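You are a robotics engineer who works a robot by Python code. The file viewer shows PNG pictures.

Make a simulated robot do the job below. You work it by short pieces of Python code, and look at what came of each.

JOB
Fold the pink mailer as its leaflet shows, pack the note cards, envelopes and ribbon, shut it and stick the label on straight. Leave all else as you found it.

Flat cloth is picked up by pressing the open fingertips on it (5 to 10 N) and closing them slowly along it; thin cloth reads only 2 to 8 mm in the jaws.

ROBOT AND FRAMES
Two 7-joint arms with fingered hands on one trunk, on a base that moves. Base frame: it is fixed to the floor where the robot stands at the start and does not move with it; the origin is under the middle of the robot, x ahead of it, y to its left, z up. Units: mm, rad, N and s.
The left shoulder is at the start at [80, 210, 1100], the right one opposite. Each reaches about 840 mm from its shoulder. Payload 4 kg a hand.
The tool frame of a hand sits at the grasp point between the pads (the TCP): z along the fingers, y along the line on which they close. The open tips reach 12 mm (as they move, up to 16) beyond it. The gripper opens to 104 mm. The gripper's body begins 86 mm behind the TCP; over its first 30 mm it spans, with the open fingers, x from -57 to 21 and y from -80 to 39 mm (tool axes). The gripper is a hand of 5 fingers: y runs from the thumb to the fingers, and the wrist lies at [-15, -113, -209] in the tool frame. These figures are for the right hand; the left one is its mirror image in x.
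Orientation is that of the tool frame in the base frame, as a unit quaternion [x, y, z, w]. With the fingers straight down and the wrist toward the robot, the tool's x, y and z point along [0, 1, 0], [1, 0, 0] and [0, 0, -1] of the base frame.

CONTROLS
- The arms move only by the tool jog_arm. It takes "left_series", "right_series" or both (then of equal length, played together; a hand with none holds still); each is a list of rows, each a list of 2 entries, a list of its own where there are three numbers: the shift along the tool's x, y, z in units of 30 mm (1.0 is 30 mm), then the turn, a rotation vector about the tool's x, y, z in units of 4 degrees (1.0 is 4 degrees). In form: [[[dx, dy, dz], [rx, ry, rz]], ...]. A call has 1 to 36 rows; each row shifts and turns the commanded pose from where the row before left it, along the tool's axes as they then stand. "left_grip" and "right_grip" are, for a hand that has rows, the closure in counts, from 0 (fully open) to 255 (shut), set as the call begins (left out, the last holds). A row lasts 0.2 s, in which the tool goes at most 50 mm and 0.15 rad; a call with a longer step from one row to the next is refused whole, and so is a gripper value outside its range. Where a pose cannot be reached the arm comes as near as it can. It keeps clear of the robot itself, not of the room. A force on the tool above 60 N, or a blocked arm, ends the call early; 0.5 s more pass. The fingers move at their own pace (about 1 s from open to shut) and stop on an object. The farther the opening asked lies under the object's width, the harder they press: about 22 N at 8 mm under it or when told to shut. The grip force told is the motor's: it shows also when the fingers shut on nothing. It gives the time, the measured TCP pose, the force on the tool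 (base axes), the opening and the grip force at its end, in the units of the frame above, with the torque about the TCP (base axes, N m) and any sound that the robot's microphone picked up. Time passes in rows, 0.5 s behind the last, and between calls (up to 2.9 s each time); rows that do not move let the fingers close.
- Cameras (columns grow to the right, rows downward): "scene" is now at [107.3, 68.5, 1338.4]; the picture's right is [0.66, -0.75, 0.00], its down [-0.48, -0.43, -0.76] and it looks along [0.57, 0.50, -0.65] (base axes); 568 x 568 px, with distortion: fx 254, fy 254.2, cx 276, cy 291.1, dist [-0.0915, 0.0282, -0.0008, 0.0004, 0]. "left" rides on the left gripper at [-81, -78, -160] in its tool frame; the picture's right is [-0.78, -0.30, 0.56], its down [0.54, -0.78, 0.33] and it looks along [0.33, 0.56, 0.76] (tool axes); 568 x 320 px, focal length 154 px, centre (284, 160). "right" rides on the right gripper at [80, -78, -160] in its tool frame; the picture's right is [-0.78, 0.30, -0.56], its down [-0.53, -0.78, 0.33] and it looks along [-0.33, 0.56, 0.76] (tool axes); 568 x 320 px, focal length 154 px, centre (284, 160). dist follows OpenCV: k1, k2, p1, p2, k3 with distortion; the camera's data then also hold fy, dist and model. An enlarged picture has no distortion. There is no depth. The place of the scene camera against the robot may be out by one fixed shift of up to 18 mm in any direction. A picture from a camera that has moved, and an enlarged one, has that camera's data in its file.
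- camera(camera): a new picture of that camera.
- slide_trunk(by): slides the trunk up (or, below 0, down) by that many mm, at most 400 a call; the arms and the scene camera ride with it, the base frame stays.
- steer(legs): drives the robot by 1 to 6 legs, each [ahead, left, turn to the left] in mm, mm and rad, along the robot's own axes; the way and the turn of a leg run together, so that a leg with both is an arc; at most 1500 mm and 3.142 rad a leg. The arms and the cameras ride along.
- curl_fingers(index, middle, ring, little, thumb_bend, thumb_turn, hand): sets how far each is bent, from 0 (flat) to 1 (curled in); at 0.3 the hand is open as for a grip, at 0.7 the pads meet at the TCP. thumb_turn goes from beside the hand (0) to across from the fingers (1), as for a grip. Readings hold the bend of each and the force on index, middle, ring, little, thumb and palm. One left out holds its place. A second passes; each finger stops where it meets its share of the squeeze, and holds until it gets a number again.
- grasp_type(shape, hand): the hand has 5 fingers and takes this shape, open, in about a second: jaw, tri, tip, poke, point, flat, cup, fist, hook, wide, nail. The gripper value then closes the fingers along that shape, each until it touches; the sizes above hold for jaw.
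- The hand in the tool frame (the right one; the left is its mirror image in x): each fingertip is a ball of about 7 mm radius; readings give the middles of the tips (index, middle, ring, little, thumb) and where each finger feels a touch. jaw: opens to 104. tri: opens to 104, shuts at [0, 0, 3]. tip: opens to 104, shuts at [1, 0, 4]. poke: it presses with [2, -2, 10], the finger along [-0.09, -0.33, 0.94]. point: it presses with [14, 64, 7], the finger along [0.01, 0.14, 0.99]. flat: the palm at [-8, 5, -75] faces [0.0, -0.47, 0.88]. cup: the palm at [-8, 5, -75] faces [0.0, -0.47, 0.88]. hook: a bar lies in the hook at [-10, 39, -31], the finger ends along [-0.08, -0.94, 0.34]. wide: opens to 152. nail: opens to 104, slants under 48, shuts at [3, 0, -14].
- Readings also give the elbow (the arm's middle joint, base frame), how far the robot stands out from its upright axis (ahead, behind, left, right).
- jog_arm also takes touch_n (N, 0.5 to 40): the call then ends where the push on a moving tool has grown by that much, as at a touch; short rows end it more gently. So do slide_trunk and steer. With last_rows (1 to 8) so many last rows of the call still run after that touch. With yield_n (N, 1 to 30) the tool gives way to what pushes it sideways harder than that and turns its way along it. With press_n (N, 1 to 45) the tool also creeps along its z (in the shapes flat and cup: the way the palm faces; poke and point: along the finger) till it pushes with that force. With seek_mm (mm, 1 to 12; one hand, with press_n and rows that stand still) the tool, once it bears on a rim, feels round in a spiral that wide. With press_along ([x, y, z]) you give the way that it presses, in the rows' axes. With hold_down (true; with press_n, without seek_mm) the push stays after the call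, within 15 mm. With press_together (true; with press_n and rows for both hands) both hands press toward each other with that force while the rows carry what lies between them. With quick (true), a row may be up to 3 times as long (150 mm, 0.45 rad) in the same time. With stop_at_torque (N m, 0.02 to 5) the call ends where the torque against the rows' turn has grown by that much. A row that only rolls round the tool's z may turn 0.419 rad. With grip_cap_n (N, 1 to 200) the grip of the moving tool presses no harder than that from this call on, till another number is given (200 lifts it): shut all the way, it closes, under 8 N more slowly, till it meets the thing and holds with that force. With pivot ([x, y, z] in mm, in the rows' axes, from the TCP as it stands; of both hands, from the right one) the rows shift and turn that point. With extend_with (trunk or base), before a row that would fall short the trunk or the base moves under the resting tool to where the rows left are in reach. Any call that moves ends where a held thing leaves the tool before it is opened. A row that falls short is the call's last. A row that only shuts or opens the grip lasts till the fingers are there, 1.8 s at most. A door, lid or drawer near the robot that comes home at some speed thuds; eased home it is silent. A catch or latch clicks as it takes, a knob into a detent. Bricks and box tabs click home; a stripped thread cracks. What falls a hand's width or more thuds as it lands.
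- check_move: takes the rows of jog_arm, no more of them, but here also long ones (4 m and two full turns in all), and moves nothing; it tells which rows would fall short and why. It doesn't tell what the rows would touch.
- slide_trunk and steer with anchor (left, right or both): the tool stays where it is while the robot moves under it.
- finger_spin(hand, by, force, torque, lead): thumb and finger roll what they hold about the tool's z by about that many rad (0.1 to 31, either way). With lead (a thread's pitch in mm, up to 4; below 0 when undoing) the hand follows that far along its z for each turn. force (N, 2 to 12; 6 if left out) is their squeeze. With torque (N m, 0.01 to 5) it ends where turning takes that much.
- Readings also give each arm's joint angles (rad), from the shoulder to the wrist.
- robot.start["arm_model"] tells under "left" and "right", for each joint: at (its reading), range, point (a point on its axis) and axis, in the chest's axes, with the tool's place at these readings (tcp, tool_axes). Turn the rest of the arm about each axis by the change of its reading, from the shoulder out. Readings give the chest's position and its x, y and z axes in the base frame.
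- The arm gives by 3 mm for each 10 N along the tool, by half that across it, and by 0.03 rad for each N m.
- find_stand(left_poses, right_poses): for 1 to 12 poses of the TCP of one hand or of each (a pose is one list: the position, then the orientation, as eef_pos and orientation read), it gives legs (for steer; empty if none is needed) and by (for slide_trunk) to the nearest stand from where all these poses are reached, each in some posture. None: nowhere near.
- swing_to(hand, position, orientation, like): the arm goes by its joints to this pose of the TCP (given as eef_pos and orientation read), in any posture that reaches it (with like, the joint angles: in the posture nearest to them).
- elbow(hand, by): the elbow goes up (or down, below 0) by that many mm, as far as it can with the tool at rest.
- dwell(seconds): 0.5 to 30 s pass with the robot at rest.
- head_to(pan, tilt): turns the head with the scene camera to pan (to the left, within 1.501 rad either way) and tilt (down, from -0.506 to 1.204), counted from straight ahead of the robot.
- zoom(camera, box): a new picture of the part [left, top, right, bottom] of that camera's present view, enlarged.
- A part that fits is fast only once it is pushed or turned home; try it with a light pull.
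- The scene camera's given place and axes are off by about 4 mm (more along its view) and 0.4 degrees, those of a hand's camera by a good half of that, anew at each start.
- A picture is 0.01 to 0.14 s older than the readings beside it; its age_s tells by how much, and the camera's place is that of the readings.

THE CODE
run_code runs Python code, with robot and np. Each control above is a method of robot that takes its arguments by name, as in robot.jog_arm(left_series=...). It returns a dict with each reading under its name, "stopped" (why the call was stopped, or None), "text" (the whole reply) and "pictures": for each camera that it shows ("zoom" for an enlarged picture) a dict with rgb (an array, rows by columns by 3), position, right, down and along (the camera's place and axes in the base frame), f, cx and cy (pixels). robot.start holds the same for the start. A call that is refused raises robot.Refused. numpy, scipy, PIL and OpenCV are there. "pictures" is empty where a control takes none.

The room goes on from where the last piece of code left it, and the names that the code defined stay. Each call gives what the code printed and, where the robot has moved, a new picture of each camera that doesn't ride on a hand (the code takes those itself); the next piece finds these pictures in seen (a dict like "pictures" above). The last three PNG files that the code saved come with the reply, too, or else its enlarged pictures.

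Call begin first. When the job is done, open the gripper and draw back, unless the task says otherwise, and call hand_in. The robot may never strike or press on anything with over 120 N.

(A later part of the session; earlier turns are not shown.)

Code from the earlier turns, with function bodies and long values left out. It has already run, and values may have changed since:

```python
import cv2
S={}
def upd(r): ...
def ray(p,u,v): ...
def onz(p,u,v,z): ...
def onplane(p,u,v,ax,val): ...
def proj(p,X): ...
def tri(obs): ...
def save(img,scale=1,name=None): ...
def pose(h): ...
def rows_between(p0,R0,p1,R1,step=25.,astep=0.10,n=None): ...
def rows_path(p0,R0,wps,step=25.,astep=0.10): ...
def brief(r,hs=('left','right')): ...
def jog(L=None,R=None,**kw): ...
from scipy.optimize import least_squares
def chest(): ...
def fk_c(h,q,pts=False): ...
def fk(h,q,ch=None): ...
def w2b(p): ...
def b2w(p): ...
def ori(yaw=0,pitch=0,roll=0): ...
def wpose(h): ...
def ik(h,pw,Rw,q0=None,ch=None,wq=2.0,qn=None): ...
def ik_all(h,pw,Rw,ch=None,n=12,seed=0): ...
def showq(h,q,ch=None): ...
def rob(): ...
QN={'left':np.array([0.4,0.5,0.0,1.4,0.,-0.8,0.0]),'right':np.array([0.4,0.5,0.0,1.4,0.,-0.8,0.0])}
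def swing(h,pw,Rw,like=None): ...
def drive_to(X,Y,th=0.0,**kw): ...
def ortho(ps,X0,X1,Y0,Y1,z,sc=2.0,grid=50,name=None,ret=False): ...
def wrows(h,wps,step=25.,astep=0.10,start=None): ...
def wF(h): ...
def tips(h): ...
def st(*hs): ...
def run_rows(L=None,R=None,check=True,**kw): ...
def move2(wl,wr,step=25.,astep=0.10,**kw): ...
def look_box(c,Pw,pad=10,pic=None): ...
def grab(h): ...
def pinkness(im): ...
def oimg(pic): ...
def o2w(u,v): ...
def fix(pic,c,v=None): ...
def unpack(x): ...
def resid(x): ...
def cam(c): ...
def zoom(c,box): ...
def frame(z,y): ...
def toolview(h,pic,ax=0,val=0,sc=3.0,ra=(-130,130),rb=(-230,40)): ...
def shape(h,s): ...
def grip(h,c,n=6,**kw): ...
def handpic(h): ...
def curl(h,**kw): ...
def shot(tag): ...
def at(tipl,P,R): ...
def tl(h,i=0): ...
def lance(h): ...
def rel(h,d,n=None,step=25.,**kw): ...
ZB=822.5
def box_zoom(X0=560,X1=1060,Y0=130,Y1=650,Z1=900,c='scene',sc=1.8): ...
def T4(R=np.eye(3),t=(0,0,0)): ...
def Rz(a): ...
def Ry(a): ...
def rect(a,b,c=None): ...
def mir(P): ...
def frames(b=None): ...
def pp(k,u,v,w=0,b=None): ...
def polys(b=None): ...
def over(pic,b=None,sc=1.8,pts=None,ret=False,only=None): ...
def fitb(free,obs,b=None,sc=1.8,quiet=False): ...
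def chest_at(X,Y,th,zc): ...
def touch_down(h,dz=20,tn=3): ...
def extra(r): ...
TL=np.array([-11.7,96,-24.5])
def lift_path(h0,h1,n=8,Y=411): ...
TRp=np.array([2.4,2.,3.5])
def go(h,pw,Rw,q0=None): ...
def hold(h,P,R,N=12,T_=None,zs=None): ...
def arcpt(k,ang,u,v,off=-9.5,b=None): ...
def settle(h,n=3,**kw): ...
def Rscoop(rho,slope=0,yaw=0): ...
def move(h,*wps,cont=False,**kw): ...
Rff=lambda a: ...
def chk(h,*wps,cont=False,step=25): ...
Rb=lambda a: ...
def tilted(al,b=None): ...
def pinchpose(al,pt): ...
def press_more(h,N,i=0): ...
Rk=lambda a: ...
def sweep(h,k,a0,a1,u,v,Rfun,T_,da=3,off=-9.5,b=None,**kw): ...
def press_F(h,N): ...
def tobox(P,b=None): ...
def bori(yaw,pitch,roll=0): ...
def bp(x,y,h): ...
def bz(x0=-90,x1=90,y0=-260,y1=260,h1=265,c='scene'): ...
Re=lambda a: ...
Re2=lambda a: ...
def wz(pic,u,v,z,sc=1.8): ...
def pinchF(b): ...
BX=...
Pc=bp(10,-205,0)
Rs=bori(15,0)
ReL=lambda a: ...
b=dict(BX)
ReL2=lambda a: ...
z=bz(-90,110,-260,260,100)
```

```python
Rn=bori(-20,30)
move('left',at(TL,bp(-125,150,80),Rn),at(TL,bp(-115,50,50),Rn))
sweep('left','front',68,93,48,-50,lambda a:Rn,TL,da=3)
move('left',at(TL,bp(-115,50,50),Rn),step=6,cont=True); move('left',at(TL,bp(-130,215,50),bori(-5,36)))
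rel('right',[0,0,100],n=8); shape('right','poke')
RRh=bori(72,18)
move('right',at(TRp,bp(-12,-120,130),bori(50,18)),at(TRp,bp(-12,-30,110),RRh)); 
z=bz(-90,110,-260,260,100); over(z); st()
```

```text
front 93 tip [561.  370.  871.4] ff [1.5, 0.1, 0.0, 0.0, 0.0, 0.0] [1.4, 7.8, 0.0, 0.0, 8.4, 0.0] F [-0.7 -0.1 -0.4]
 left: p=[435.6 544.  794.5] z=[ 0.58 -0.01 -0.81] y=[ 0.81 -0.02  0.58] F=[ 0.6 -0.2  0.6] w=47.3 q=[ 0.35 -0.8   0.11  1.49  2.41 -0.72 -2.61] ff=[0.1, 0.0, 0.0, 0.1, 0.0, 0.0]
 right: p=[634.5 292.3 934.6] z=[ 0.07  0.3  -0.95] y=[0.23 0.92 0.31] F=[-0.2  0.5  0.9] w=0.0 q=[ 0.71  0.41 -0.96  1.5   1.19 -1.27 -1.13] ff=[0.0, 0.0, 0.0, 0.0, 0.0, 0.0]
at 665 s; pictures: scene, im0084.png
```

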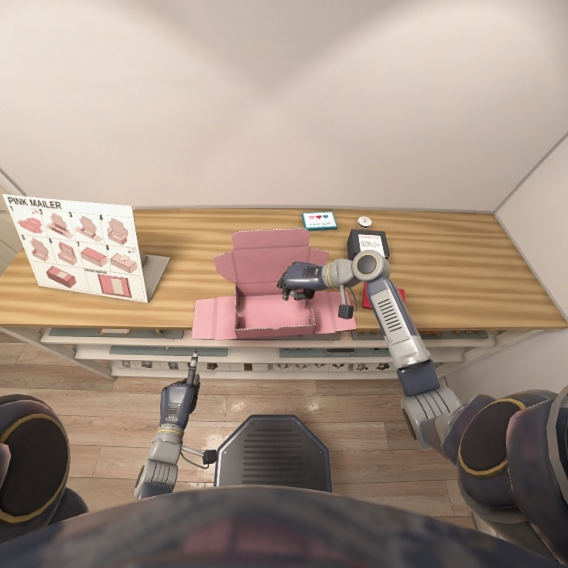

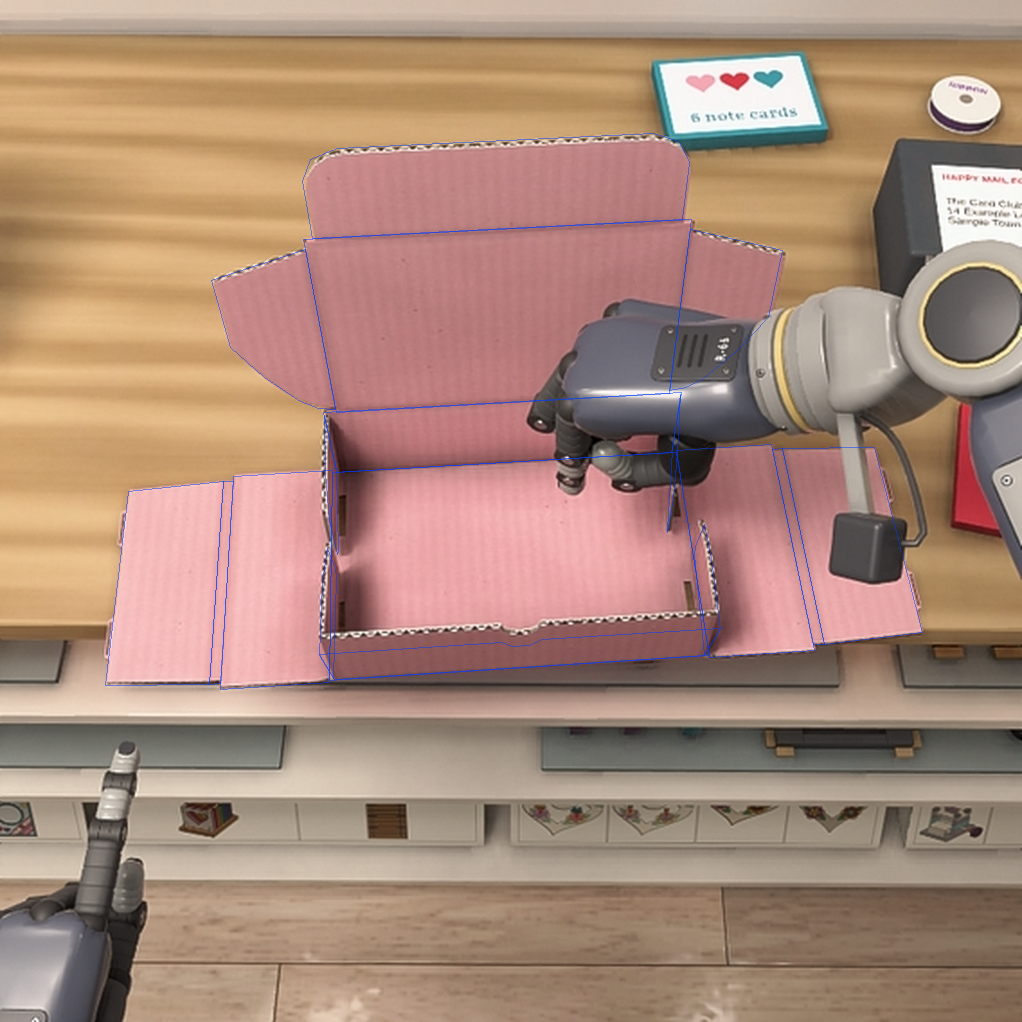

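```python
BX['front']=88.5
hold('right',bp(-12,-30,0),RRh,20)
def side(sd,s,phi,b=None):
    b=dict(b or BX); b['s'+sd]=s; b['t'+sd]=phi/2; b['i'+sd]=phi/2; return b
def spt(sd,s,phi,r,x,off=-9.0):
    return pp('i'+sd,r,-x if sd=='L' else x,off,b=side(sd,s,phi))
Rn=bori(-3,38)
move('left',at(TL,bp(-120,228,-16),Rn)); move('left',at(TL,spt('L',-4,0,44,-48),Rn),step=8,touch_n=3); print(tobox(tips('left')[0]),S['left_finger forces'])
def spath(h,sd,sp,r,x,Rn,T_,**kw):
    r_=move(h,*[at(T_,spt(sd,s,ph,r,x),Rn) for s,ph in sp],step=12,**kw)
    print(sp[-1],'tip',tobox(tips(h)[0]).round(1),'want',tobox(spt(sd,*sp[-1],r,x)).round(1),'ff',S['left_finger forces'],S['right_finger forces'],'F',wF(h).round(1))
spath('left','L',[(s,0) for s in range(0,46,3)],44,-48,Rn,TL,cont=True)
spath('left','L',[(s,0) for s in range(48,88,3)],44,-48,Rn,TL,cont=True)
z=bz(-90,110,-60,260,140); over(z,side('L',85,0))
```

```text
>> stopped in row 10 (right hand): the force on the tool changed by as much as was asked; the commanded pose now lies on the row's line, as far along as the tool got
hold right [628.6 296.6 829.4] [22.0, 0.1, 0.0, 0.0, 0.0, 0.0] [-1.   0.1 22.2]
[-47.59 228.76 -15.89] [0.0, 0.0, 0.1, 0.0, 0.0, 0.1]
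(45, 0) tip [-47.4 205.2  67.8] want [-48.  200.8  74.6] ff [0.9, 0.0, 0.1, 0.0, 0.0, 0.1] [23.8, 0.1, 0.1, 0.1, 0.1, 0.0] F [-0.   0.7  0.3]
Traceback (most recent call last):
  File "code85", line 11, in spath
    r_=move(h,*[at(T_,spt(sd,s,ph,r,x),Rn) for s,ph in sp],step=12,**kw)
  File "code48", line 5, in move
    r=_move(h,*wps,start=(CMD[h] if cont else None),**kw)
  File "code17", line 32, in move
    return run_rows(**{('L' if h=='left' else 'R'):rows},**kw)
  File "code17", line 26, in run_rows
    if not c.startswith('every row is in reach'): raise RuntimeError(c)
                                                  ^^^^^^^^^^^^^^^^^^^^^
RuntimeError: left hand would fall short: row 14 (row 14: the arm would meet the robot's body; short by 6.0 mm and 0.0 rad; another posture of the arm reaches the last pose; with extend_with the robot looks for a place from which the rows are in reach)
left fingertips at the last pose, as now bent (base frame): [[444.0, 595.0, 932.0], [341.0, 584.0, 898.0], [331.0, 597.0, 901.0], [326.0, 608.0, 905.0], [395.0, 575.0, 902.0]]
at 681 s; pictures: scene
```

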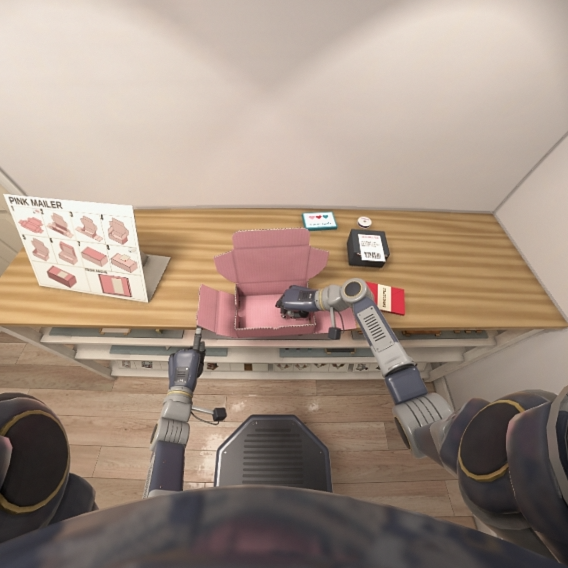

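```python
def Rside(sg,s,ph): return bori(-sg*np.interp(s,[45,85],[3,35]),np.interp(s+ph,[45,90,160,220],[38,28,8,-2]))
def spath(h,sd,sp,r,x,T_,**kw):
    sg=1 if sd=='L' else -1
    r_=move(h,*[at(T_,spt(sd,s,ph,r,x),Rside(sg,s,ph)) for s,ph in sp],step=12,**kw)
    print(sp[-1],'tip',tobox(tips(h)[0]).round(1),'want',tobox(spt(sd,*sp[-1],r,x)).round(1),'ff',S['left_finger forces'],S['right_finger forces'],'F',wF(h).round(1))
spath('left','L',[(s,0) for s in range(48,91,3)],44,-48,TL,cont=True)
z=bz(-90,110,-60,260,140); over(z,side('L',87,0))
pr=cam('right'); over(pr,side('L',87,0),2)
```

```text
(90, 0) tip [-49.6 123.6 112.8] want [-48.  122.5 114.5] ff [0.7, 0.0, 0.0, 0.0, 0.0, 0.0] [22.9, 0.0, 0.0, 0.1, 0.1, 0.0] F [-0.2  1.2 -0.3]
at 685 s; pictures: scene, im0085.png, im0086.png
```

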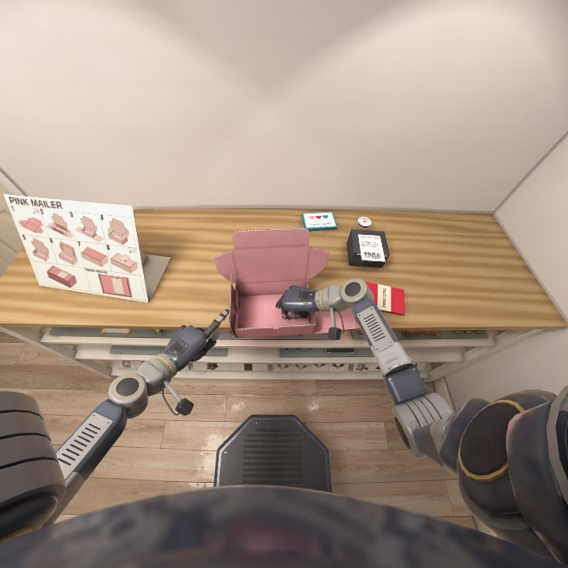

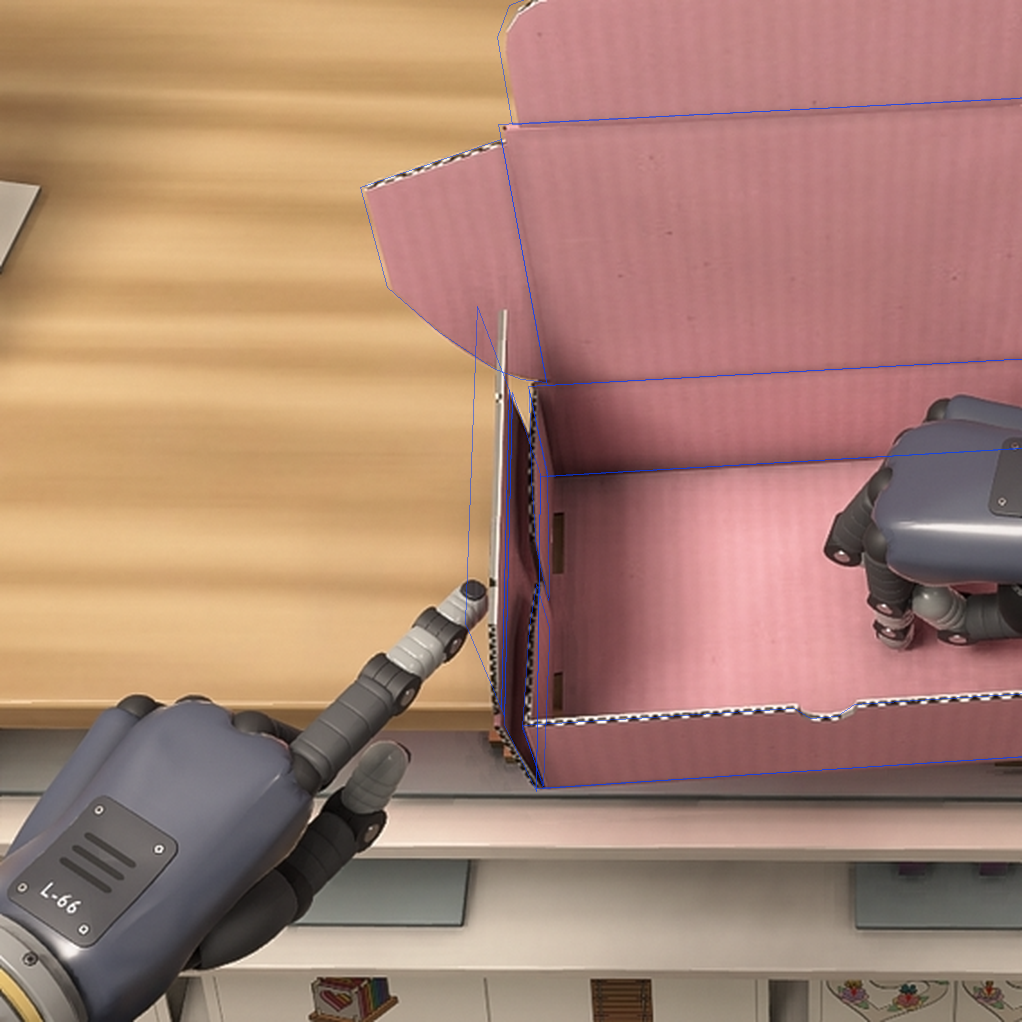

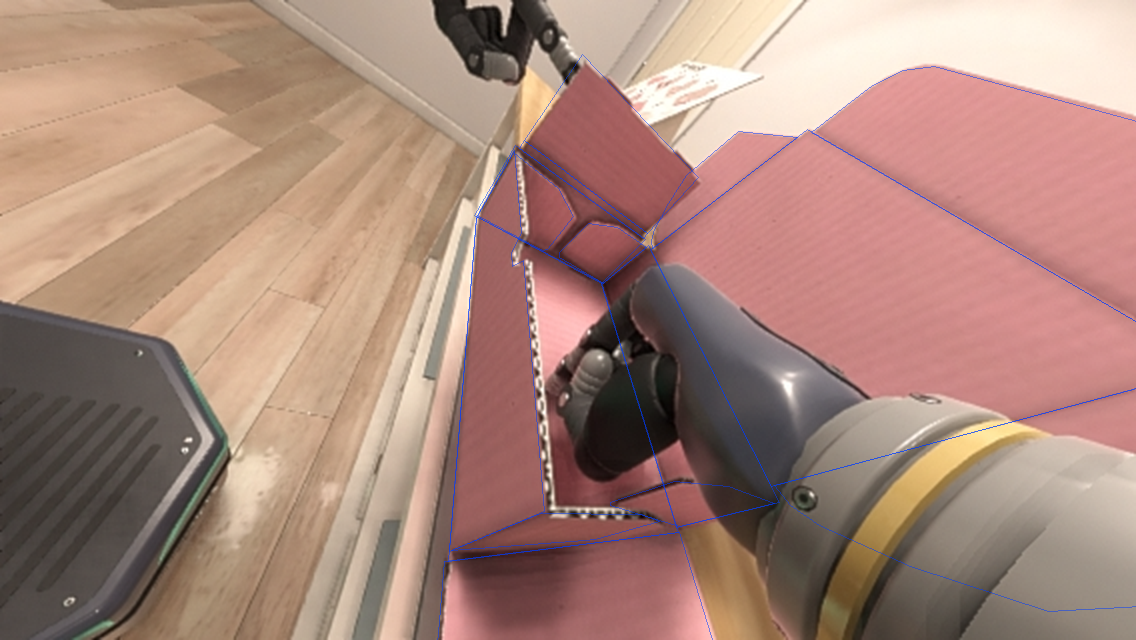

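```python
spath('left','L',[(90,p_) for p_ in range(5,51,5)],44,-48,TL,cont=True)
spath('left','L',[(90,p_) for p_ in range(55,96,5)],44,-48,TL,cont=True)
z=bz(-90,110,-60,260,140); over(z,side('L',90,90))
pr=cam('right'); over(pr,side('L',90,90),2)
```

```text
(90, 50) tip [-46.2  86.8 106. ] want [-48.   82.8 105.1] ff [2.8, 0.1, 0.0, 0.0, 0.0, 0.1] [24.8, 0.0, 0.0, 0.0, 0.0, 0.0] F [2.  3.  0.8]
Traceback (most recent call last):
  File "code86", line 5, in spath
    r_=move(h,*[at(T_,spt(sd,s,ph,r,x),Rside(sg,s,ph)) for s,ph in sp],step=12,**kw)
  File "code48", line 5, in move
    r=_move(h,*wps,start=(CMD[h] if cont else None),**kw)
  File "code17", line 32, in move
    return run_rows(**{('L' if h=='left' else 'R'):rows},**kw)
  File "code17", line 26, in run_rows
    if not c.startswith('every row is in reach'): raise RuntimeError(c)
                                                  ^^^^^^^^^^^^^^^^^^^^^
RuntimeError: left hand would fall short: row 6 (row 6: joint 1, 5 at its end (1 is at the shoulder); short by 3.0 mm and 0.017 rad; another posture of the arm reaches the last pose; with extend_with the robot looks for a place from which the rows are in reach)
left fingertips at the last pose, as now bent (base frame): [[466.0, 532.0, 896.0], [370.0, 581.0, 922.0], [371.0, 596.0, 927.0], [375.0, 608.0, 931.0], [405.0, 546.0, 898.0]]
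at 688 s; pictures: scene
```

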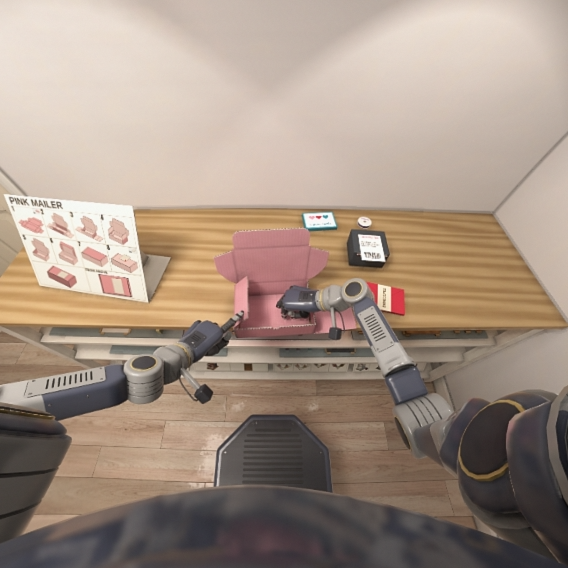

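```python
st('left'); print(b2w(S['left_elbow']))
r=upd(robot.elbow(hand='left',by=-150)); extra(r); st('left'); print(b2w(S['left_elbow']))
chk('left',*[at(TL,spt('L',90,p_,44,-48),Rside(1,90,p_)) for p_ in range(55,126,5)],cont=True,step=12)
```

```text
left: p=[518.2 464.2 881.2] z=[ 0.21 -0.13 -0.97] y=[ 0.84 -0.49  0.24] F=[2.  3.  0.8] w=47.2 q=[-1.73 -1.07  0.57  2.01  2.67  0.54 -1.75] ff=[2.8, 0.1, 0.0, 0.0, 0.0, 0.1]
[ 282.95  812.33 1182.4 ]
  >> left hand out of reach, approached as far as the arm can: row 1
 left: p=[518.6 464.1 881.2] z=[ 0.21 -0.13 -0.97] y=[ 0.84 -0.49  0.25] F=[1.3 2.6 0.9] w=46.9 q=[-1.57 -0.98  0.6   2.    2.85  0.47 -2.08] ff=[2.4, 0.0, 0.0, 0.0, 0.1, 0.0]
[ 239.29  799.39 1156.  ]
15 left hand would fall short: row 6 (row 6: joint 1, 5 at its end (1 is at the shoulder); short by 3.0 mm and 0.017 rad; another posture of the arm reaches the last pose; with extend_with the robot looks for a place from which the rows are in reach)
at 689 s; pictures: scene
```

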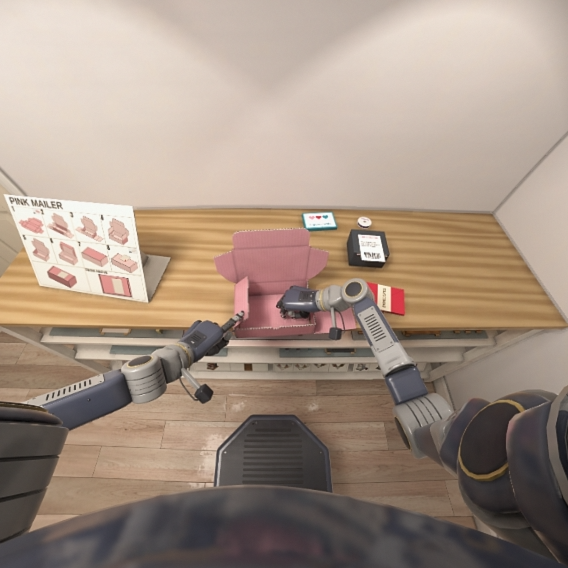

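```python
spath('left','L',[(90,p_) for p_ in range(45,-1,-9)]+[(s,0) for s in range(85,39,-5)],44,-48,TL,cont=True)
move('left',at(TL,bp(-120,235,90),bori(-15,35)),cont=True)
z=bz(-90,110,-60,260,140); over(z,side('L',50,12))
Rq=bori(-65,15)
P_,R_=at(TL,bp(-100,235,110),Rq); q,e,er=ik('left',P_,R_,QN['left']); showq('left',q)
r=swing('left',P_,R_,q); extra(r); st('left')
```

```text
(40, 0) tip [-47.1 209.   65.5] want [-48.  207.   66.7] ff [0.0, 0.0, 0.0, 0.0, 0.0, 0.0] [23.0, 0.0, 0.0, 0.0, 0.1, 0.1] F [ 0.7 -0.4  0.5]
left [ 0.87  0.09  0.09  1.57  0.88 -1.98 -1.78] elbow [ 255.  544. 1010.] wrist [ 426.  787. 1057.]
 left: p=[493.1 635.1 882.9] z=[ 0.13 -0.23 -0.96] y=[ 0.47 -0.84  0.26] F=[-0.4  0.  -0.1] w=47.3 q=[ 0.84  0.08  0.12  1.58  0.88 -1.98 -1.78] ff=[0.0, 0.0, 0.0, 0.1, 0.0, 0.0]
at 697 s; pictures: scene, im0087.png
```

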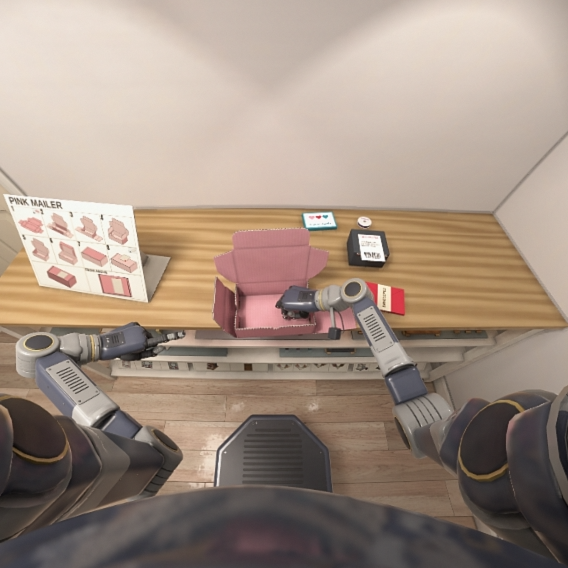

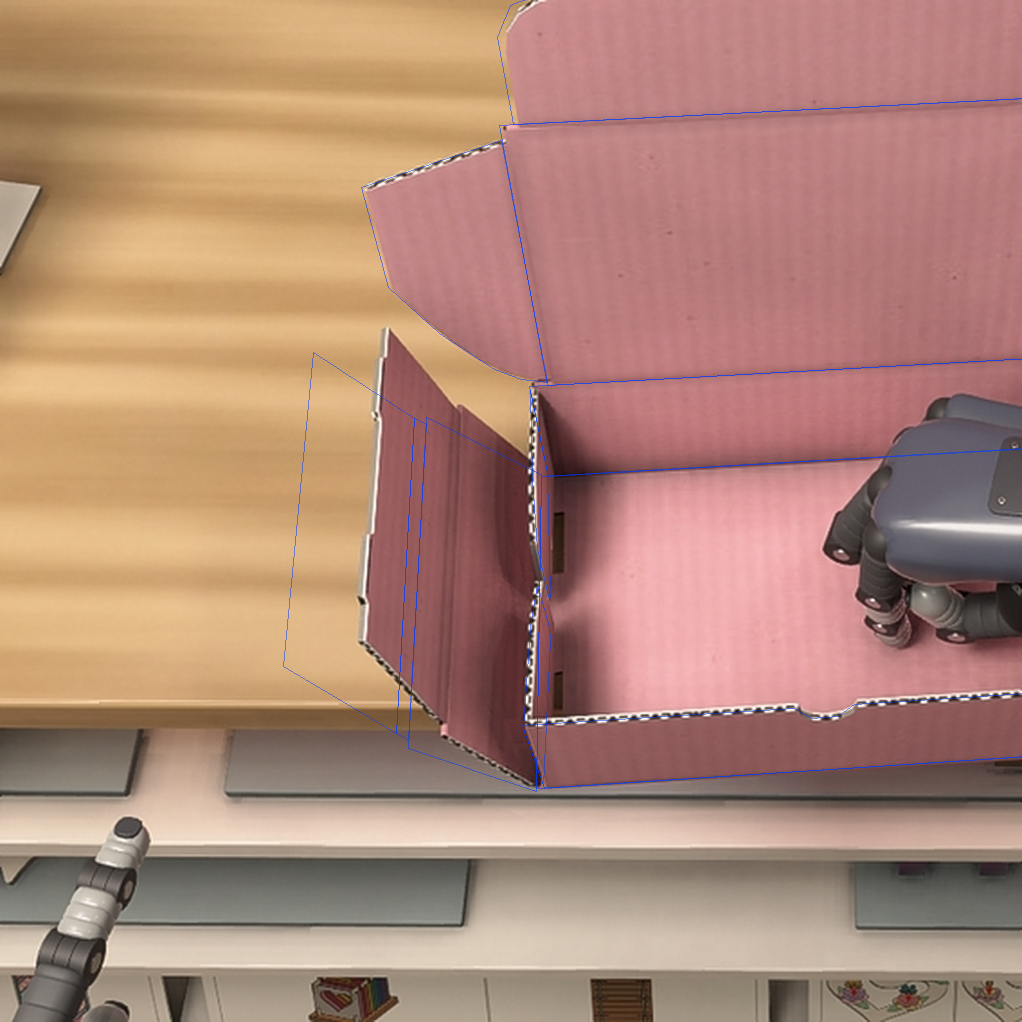

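```python
def Rside(sg,s,ph): return bori(-sg*55,np.interp(s+ph,[60,100,160,200],[25,22,2,-11]))
sp=[(s,10) for s in range(56,91,4)]+[(90,p_) for p_ in range(15,112,6)]
chk('left',*[at(TL,spt('L',s,p_,45,-25),Rside(1,s,p_)) for s,p_ in sp])
move('left',at(TL,spt('L',50,5,45,-25),Rside(1,50,5)),step=15)
spath('left','L',[(s,10) for s in range(56,91,4)]+[(90,p_) for p_ in range(15,61,5)],45,-25,TL,cont=True)
spath('left','L',[(90,p_) for p_ in range(65,96,5)],45,-25,TL,cont=True)
z=bz(-90,110,-60,260,140); over(z,side('L',90,90))
pr=cam('right'); over(pr,side('L',90,90),2)
```

```text
29 every row is in reach
(90, 60) tip [-21.4  80.9 101.4] want [-25.   75.8  99.9] ff [2.4, 0.0, 0.0, 0.1, 0.1, 0.1] [20.5, 0.0, 0.1, 0.1, 0.0, 0.0] F [1.3 1.4 1.7]
(90, 95) tip [-23.3  62.3  77.2] want [-25.   63.1  73.4] ff [1.7, 0.0, 0.0, 0.1, 0.1, 0.1] [24.9, 0.0, 0.0, 0.0, 0.0, 0.0] F [-0.1  0.8  1.6]
at 706 s; pictures: scene, im0088.png, im0089.png
```

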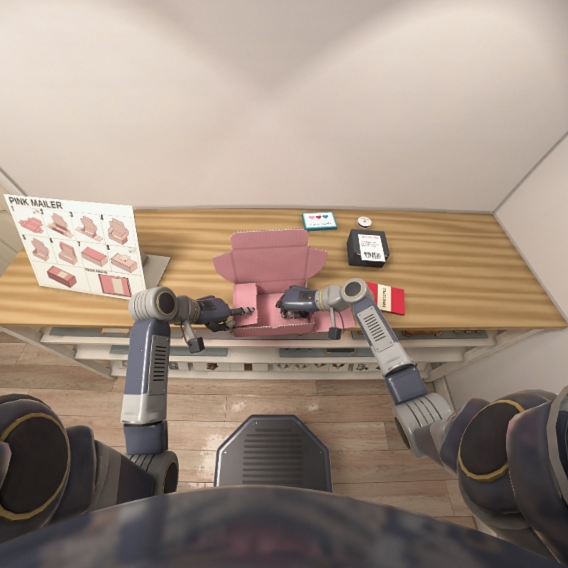

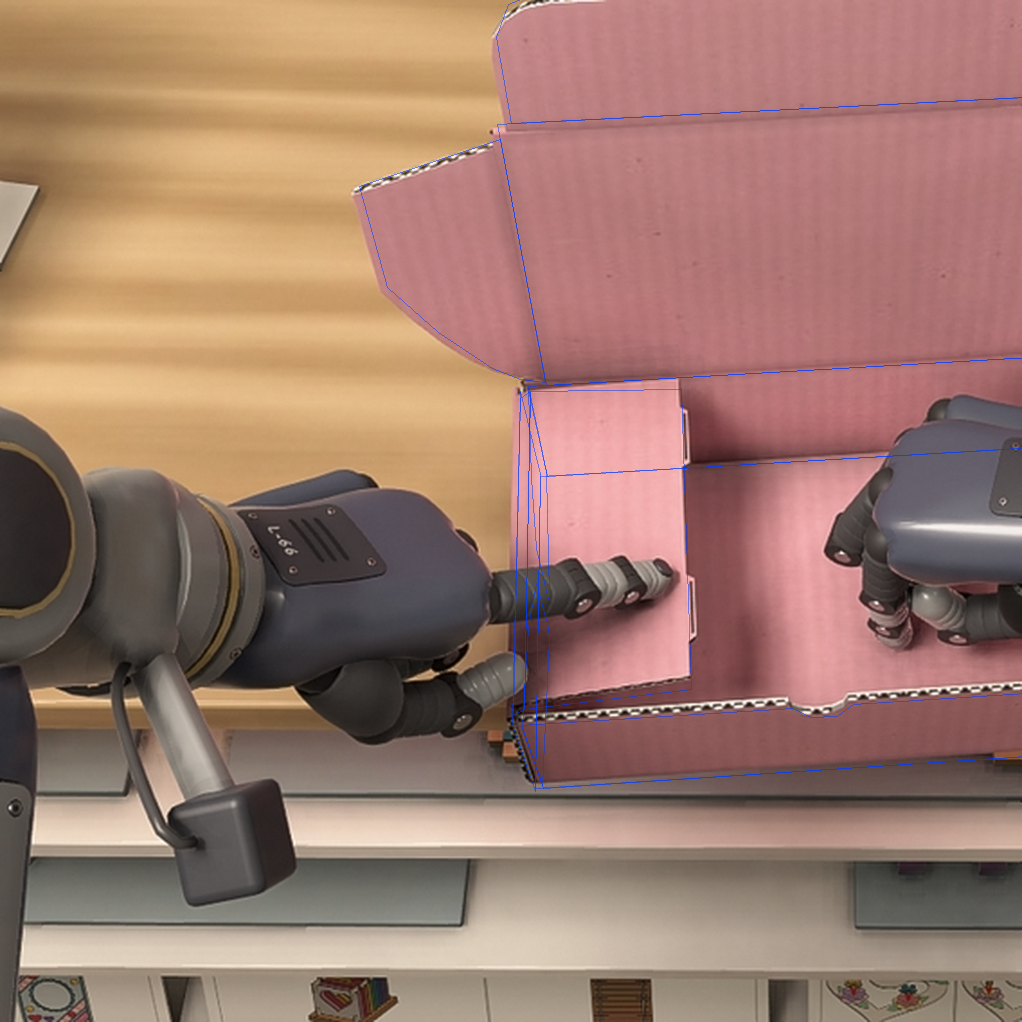

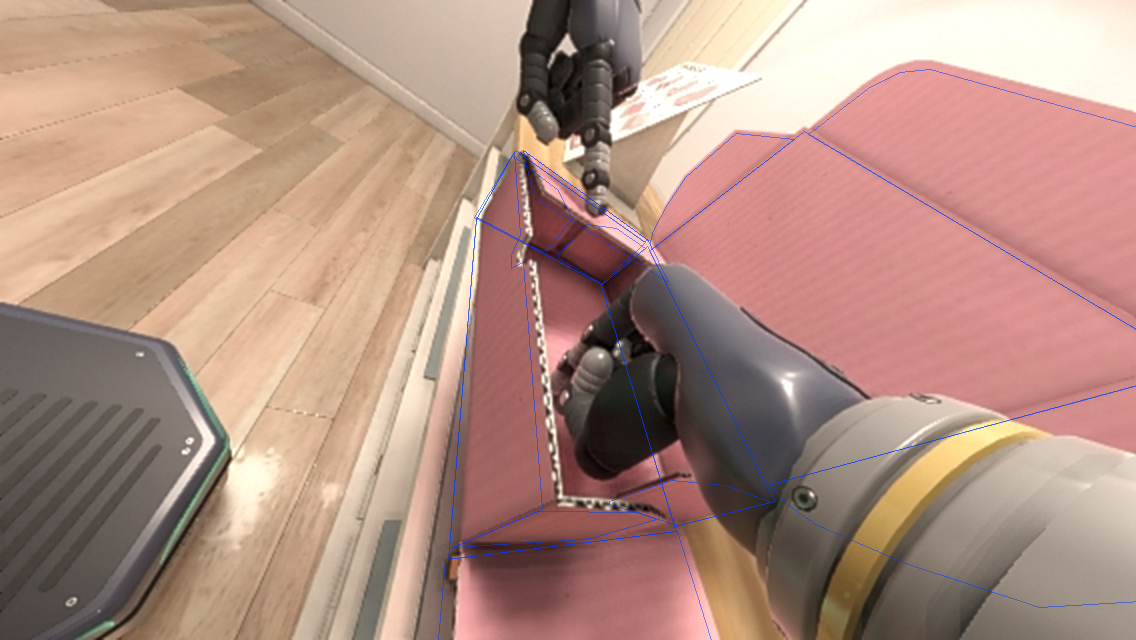

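```python
BX=fitb(['x','y','yaw'],[(z,'front',63,11,846,698),(z,'front',63,-11,790,701),(z,'front',63,-110.5,521,719),(z,'front',0,-110.5,533,784),(pr,'base',-72.3,-113.5,462*0.9,546*0.9)])
spath('left','L',[(90,p_) for p_ in range(100,117,4)],45,-25,TL,cont=True)
pr=cam('right'); over(pr,side('L',90,110),2)
spath('left','L',[(90,p_) for p_ in range(110,49,-8)]+[(s,45) for s in range(85,54,-5)],45,-25,TL,cont=True)
move('left',at(TL,bp(-60,220,130),bori(-55,20)),cont=True)
z=bz(-90,110,-60,260,140); over(z,side('L',65,55))
pr=cam('right'); over(pr,side('L',65,55),2)
```

```text
{'x': 644.4, 'y': 331.2, 'yaw': 4.7} res [1.7 3.  5.7 4.5 3.6]
(90, 116) tip [-23.4  60.3  59.1] want [-25.   63.6  55.8] ff [1.9, 0.0, 0.0, 0.0, 0.1, 0.0] [23.3, 0.1, 0.0, 0.0, 0.0, 0.0] F [-0.1  0.3  1.4]
(55, 45) tip [-25.1 155.4 106.2] want [-25.  152.7 104.7] ff [0.1, 0.0, 0.1, 0.0, 0.0, 0.0] [19.8, 0.0, 0.1, 0.1, 0.1, 0.0] F [-0.2 -0.3  1. ]
at 714 s; pictures: scene, im0090.png, im0091.png, im0092.png
```

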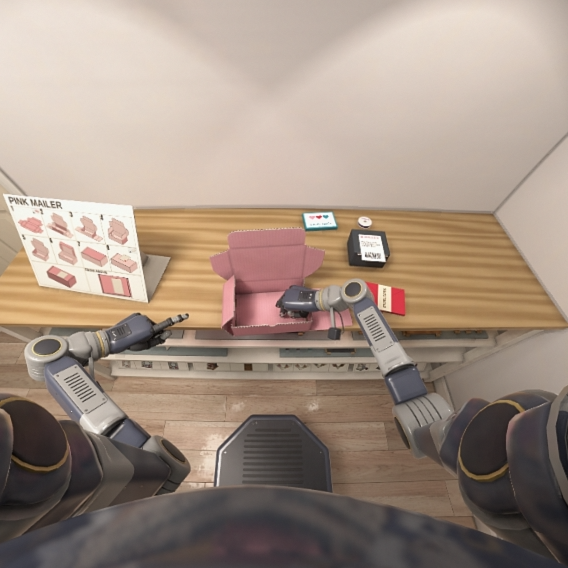

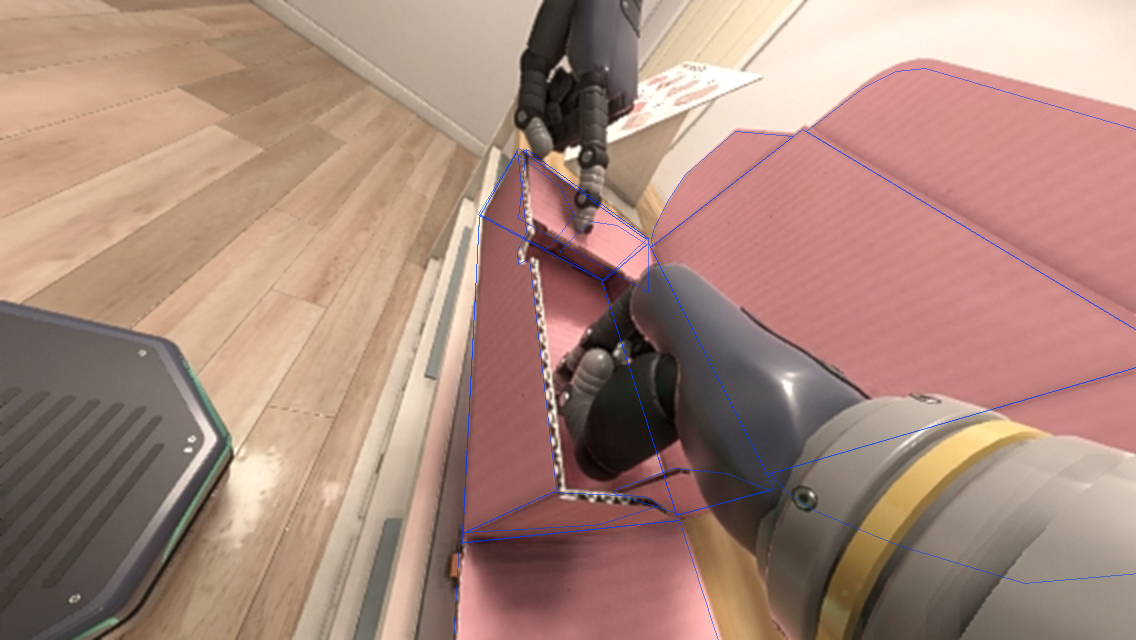

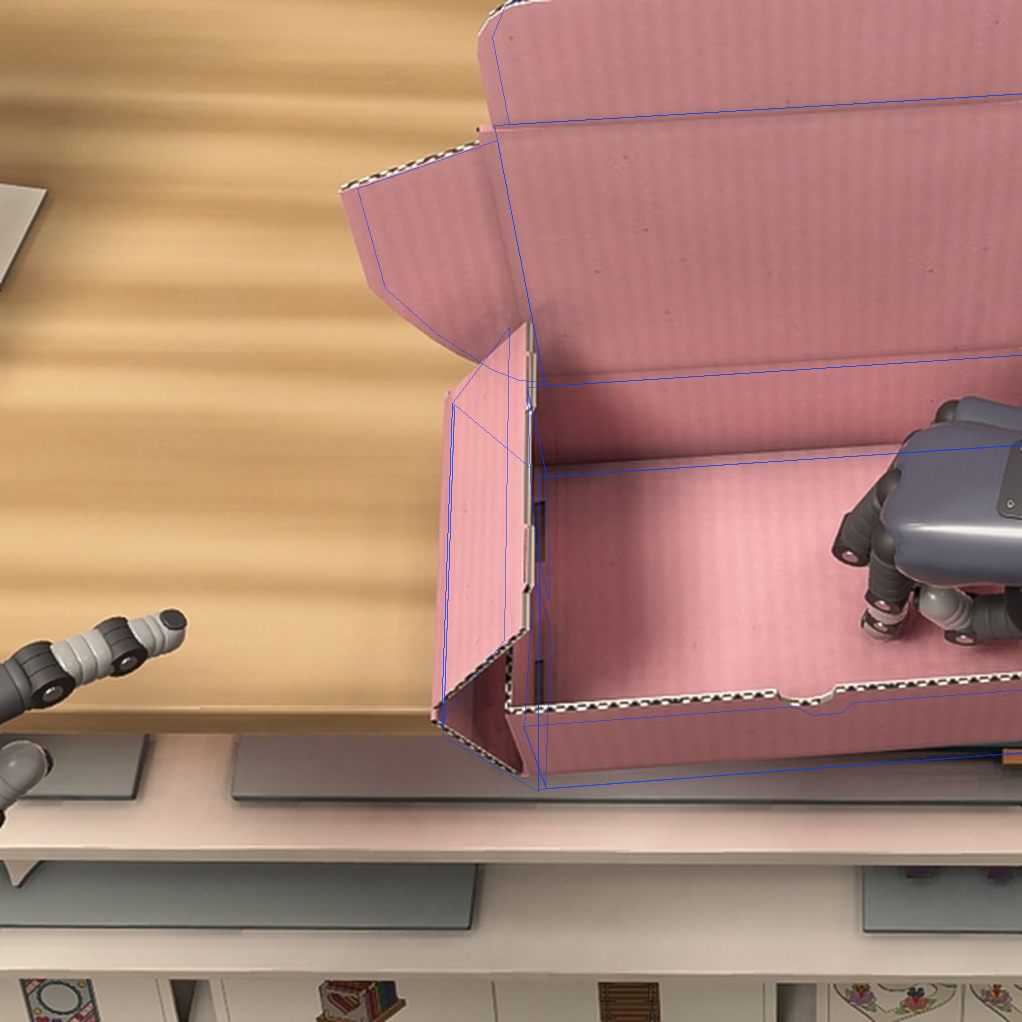

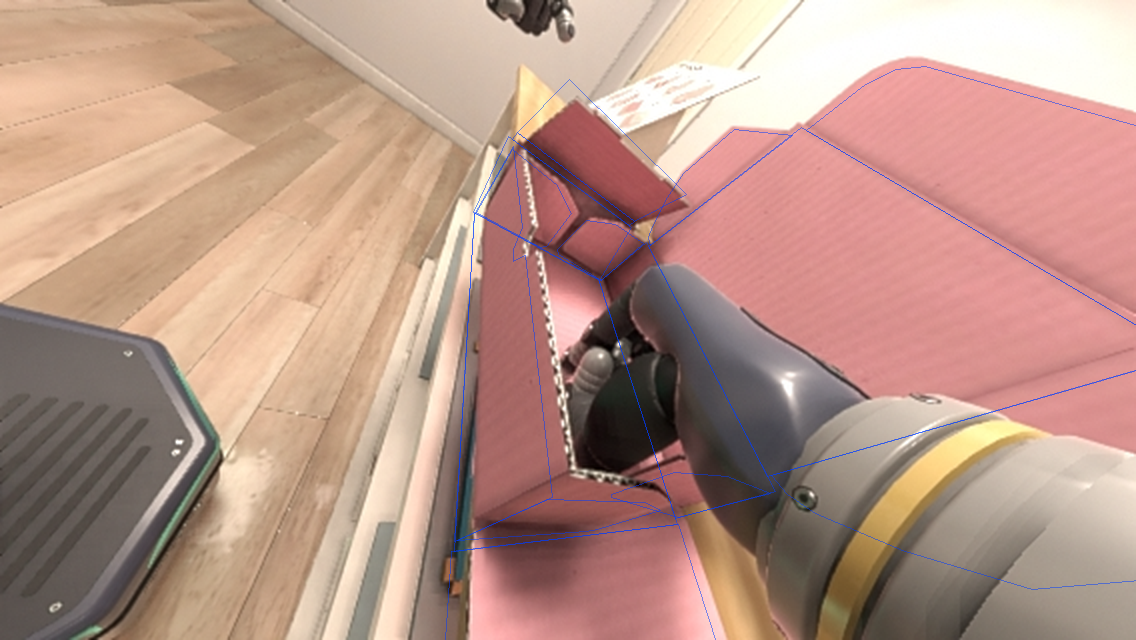

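```python
def fitb2(free,obs,b=None,tie=None):
    """obs: (pic,scale,panel,u,v,px,py)"""
    b=dict(b or BX)
    def f(x):
        b.update(zip(free,x))
        for s_ in 'LR': b['t'+s_]=b['i'+s_]
        Fm=frames(b)
        return np.concatenate([(proj(pic,w2b((Fm[k]@np.array([u,v,0,1.]))[:3]))[0]+.5)*sc-[a,c] for pic,sc,k,u,v,a,c in obs]+[0.01*(np.array(x)-x0)])
    x0=np.array([b[k] for k in free]); s=least_squares(f,x0); e=f(s.x)
    print({k:round(float(b[k]),1) for k in free},'res',np.abs(e[:2*len(obs)]).reshape(-1,2).max(1).round(1)); return b
BX=fitb2(['x','y','yaw','front','back','sL','iL'],[(z,1.8,'front',63,-110.5,510,709),(z,1.8,'front',63,-11,778,691),(z,1.8,'front',63,11,834,688),(z,1.8,'dL',53,-114,341,189),(z,1.8,'lid',140,103,479,128),(z,1.8,'iL',61,-66.5,527,322),(z,1.8,'iL',61,66.5,526,629),(z,1.8,'sL',64,73.5,434,718),(z,1.8,'sL',64,-73.5,447,394),(z,1.8,'sL',0,73.5,521,772),(pr,2,'front',63,110.5,575,471),(pr,2,'front',0,110.5,476,520),(pr,2,'iL',61,66.5,577,99),(pr,2,'iL',61,-66.5,689,203)],side('L',65,60))
shape('left','jaw'); grip('left',0,grip_cap_n=200); print(S['left_fingertips']); st()
print(tobox(pp('iL',64,0)),tobox(pp('sL',64,0)))
```

```text
{'x': 651.2, 'y': 338.0, 'yaw': 4.8, 'front': 88.6, 'back': 88.9, 'sL': 67.6, 'iL': 31.4} res [2.6 1.8 3.4 2.  2.9 1.9 1.2 0.5 4.4 4.2 4.1 1.7 2.1 3.7]
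[[-6.0, 59.7, 2.3], [11.5, 59.1, 3.9], [27.4, 61.0, 0.1], [41.7, 53.5, -17.0], [0.2, -60.4, 1.5]]
 left: p=[523.2 617.6 896.1] z=[ 0.21 -0.26 -0.94] y=[ 0.6  -0.72  0.34] F=[ 0.9 -0.5 -0.9] w=101.6 q=[ 0.76  0.    0.16  1.66  0.99 -1.81 -1.62] ff=[0.0, 0.0, 0.0, 0.0, 0.0, 0.0]
 right: p=[634.2 297.6 829.7] z=[ 0.08  0.32 -0.94] y=[0.23 0.91 0.33] F=[ 4.4  6.5 19.6] w=0.0 q=[ 0.67  0.34 -0.96  1.19  1.28 -1.09 -1.46] ff=[19.8, 0.1, 0.0, 0.0, 0.0, 0.1]
[ -0.    95.48 114.34] [ -0.   137.94  59.15]
at 716 s; pictures: scene
```

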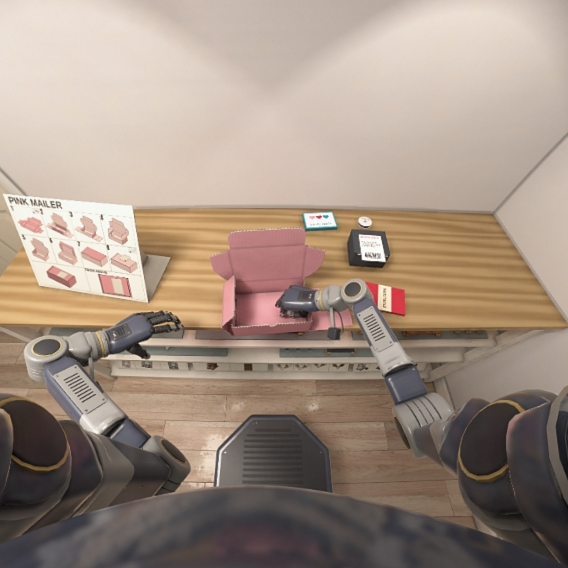

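```python
def drift(n=3,dt=2):
    prev=None
    for i in range(n):
        z_=bz(-90,110,-130,160,80); o=ortho([z_],BX['x']-100,BX['x']+100,BX['y']+40,BX['y']+160,ZB+63,3,ret=True); g_=cv2.cvtColor(o,cv2.COLOR_RGB2GRAY).astype(np.float32)
        if prev is not None: print('shift(Y,X) mm',-np.array(cv2.phaseCorrelate(prev,g_)[0])/3,S['right_finger forces'][0],wF('right').round(1))
        prev=g_
        if i<n-1: upd(robot.dwell(seconds=dt))
    return z_
z=drift()
rel('right',[0,0,4],n=3,check=False); print(S['right_finger forces'],wF('right'))
z=drift(); over(z)
```

```text
shift(Y,X) mm [-0.06 -0.07] 19.8 [ 5.1  6.8 20. ]
shift(Y,X) mm [-0.04  0.07] 19.9 [ 3.6  6.3 19.4]
[12.5, 0.0, 0.0, 0.0, 0.0, 0.0] [ 2.89  4.5  11.9 ]
shift(Y,X) mm [ 0.13 -0.07] 13.1 [ 0.2  0.4 13.2]
shift(Y,X) mm [0.11 0.12] 13.3 [ 0.1 -1.7 13.3]
at 725 s; pictures: scene, im0093.png
```

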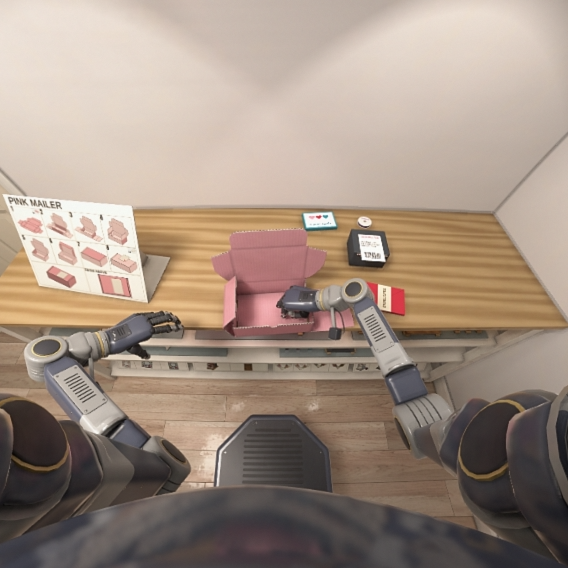

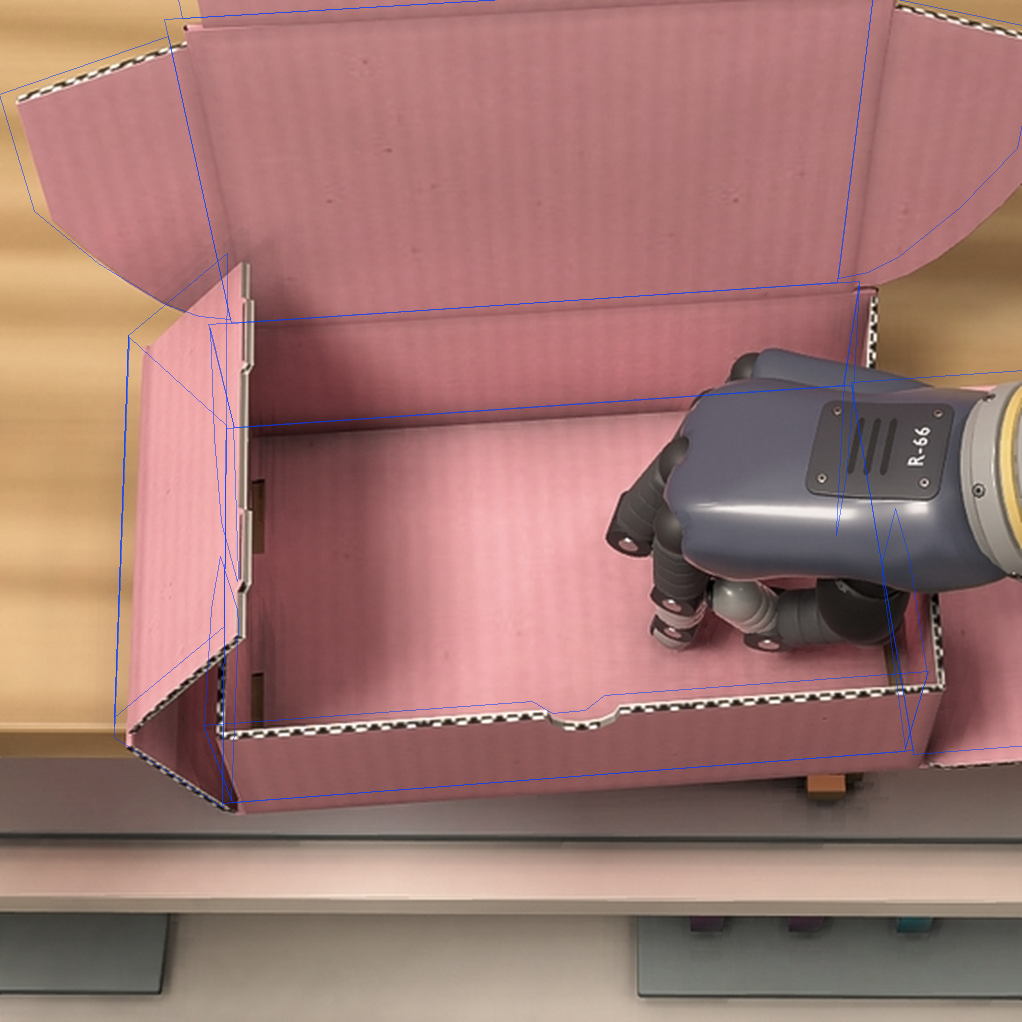

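```python
BX=fitb2(['x','y','yaw'],[(z,1.8,'front',63,-110.5,221,735),(z,1.8,'front',63,110.5,943,687),(z,1.8,'front',63,-11,549,714),(z,1.8,'front',63,11,618,708),(z,1.8,'dL',53,-114,17,100),(z,1.8,'back',63.5,-110.5,877,287),(z,1.8,'sL',0,73.5,238,811)])
def cnt(d): return int(np.clip((119-d)/0.41,0,255))
def thumbpose(sd,s,h,d,pitch,x=-12):
    sg=1 if sd=='L' else -1
    return at([0,-d/2,3],bp(x,sg*(113.5-s),h),bori(-sg*90,pitch))
ROLL=[(119,50,-8.4,32),(105,48,-8.4,32),(92,45,-8.4,32),(84,40,-8.4,31),(76,35,-8.4,30),(69,29,-8.4,30),(62,23,-8.4,30),(55,17,-8.4,29),(48,11,-8.4,28),(41,6,-8.4,27),(34,2,-8.4,26),(27,0,-8.4,25)]
app=[thumbpose('L',-75,70,119,48,-60),thumbpose('L',-50,55,119,50),thumbpose('L',-32,32,119,50)]
chk('left',*app,*[thumbpose('L',s,h,d,p_) for d,p_,s,h in ROLL],step=20)
for a_ in app: print(a_[0].round(), (a_[0]+a_[1].apply([15,-113,-209])).round())
```

```text
{'x': 647.8, 'y': 332.7, 'yaw': 4.4} res [2.7 2.6 2.5 2.2 0.3 4.3 3.7]
30 every row is in reach
[576. 479. 939.] [574. 710. 995.]
[626. 459. 925.] [623. 692. 973.]
[627. 441. 902.] [625. 674. 950.]
at 725 s; pictures: scene
```

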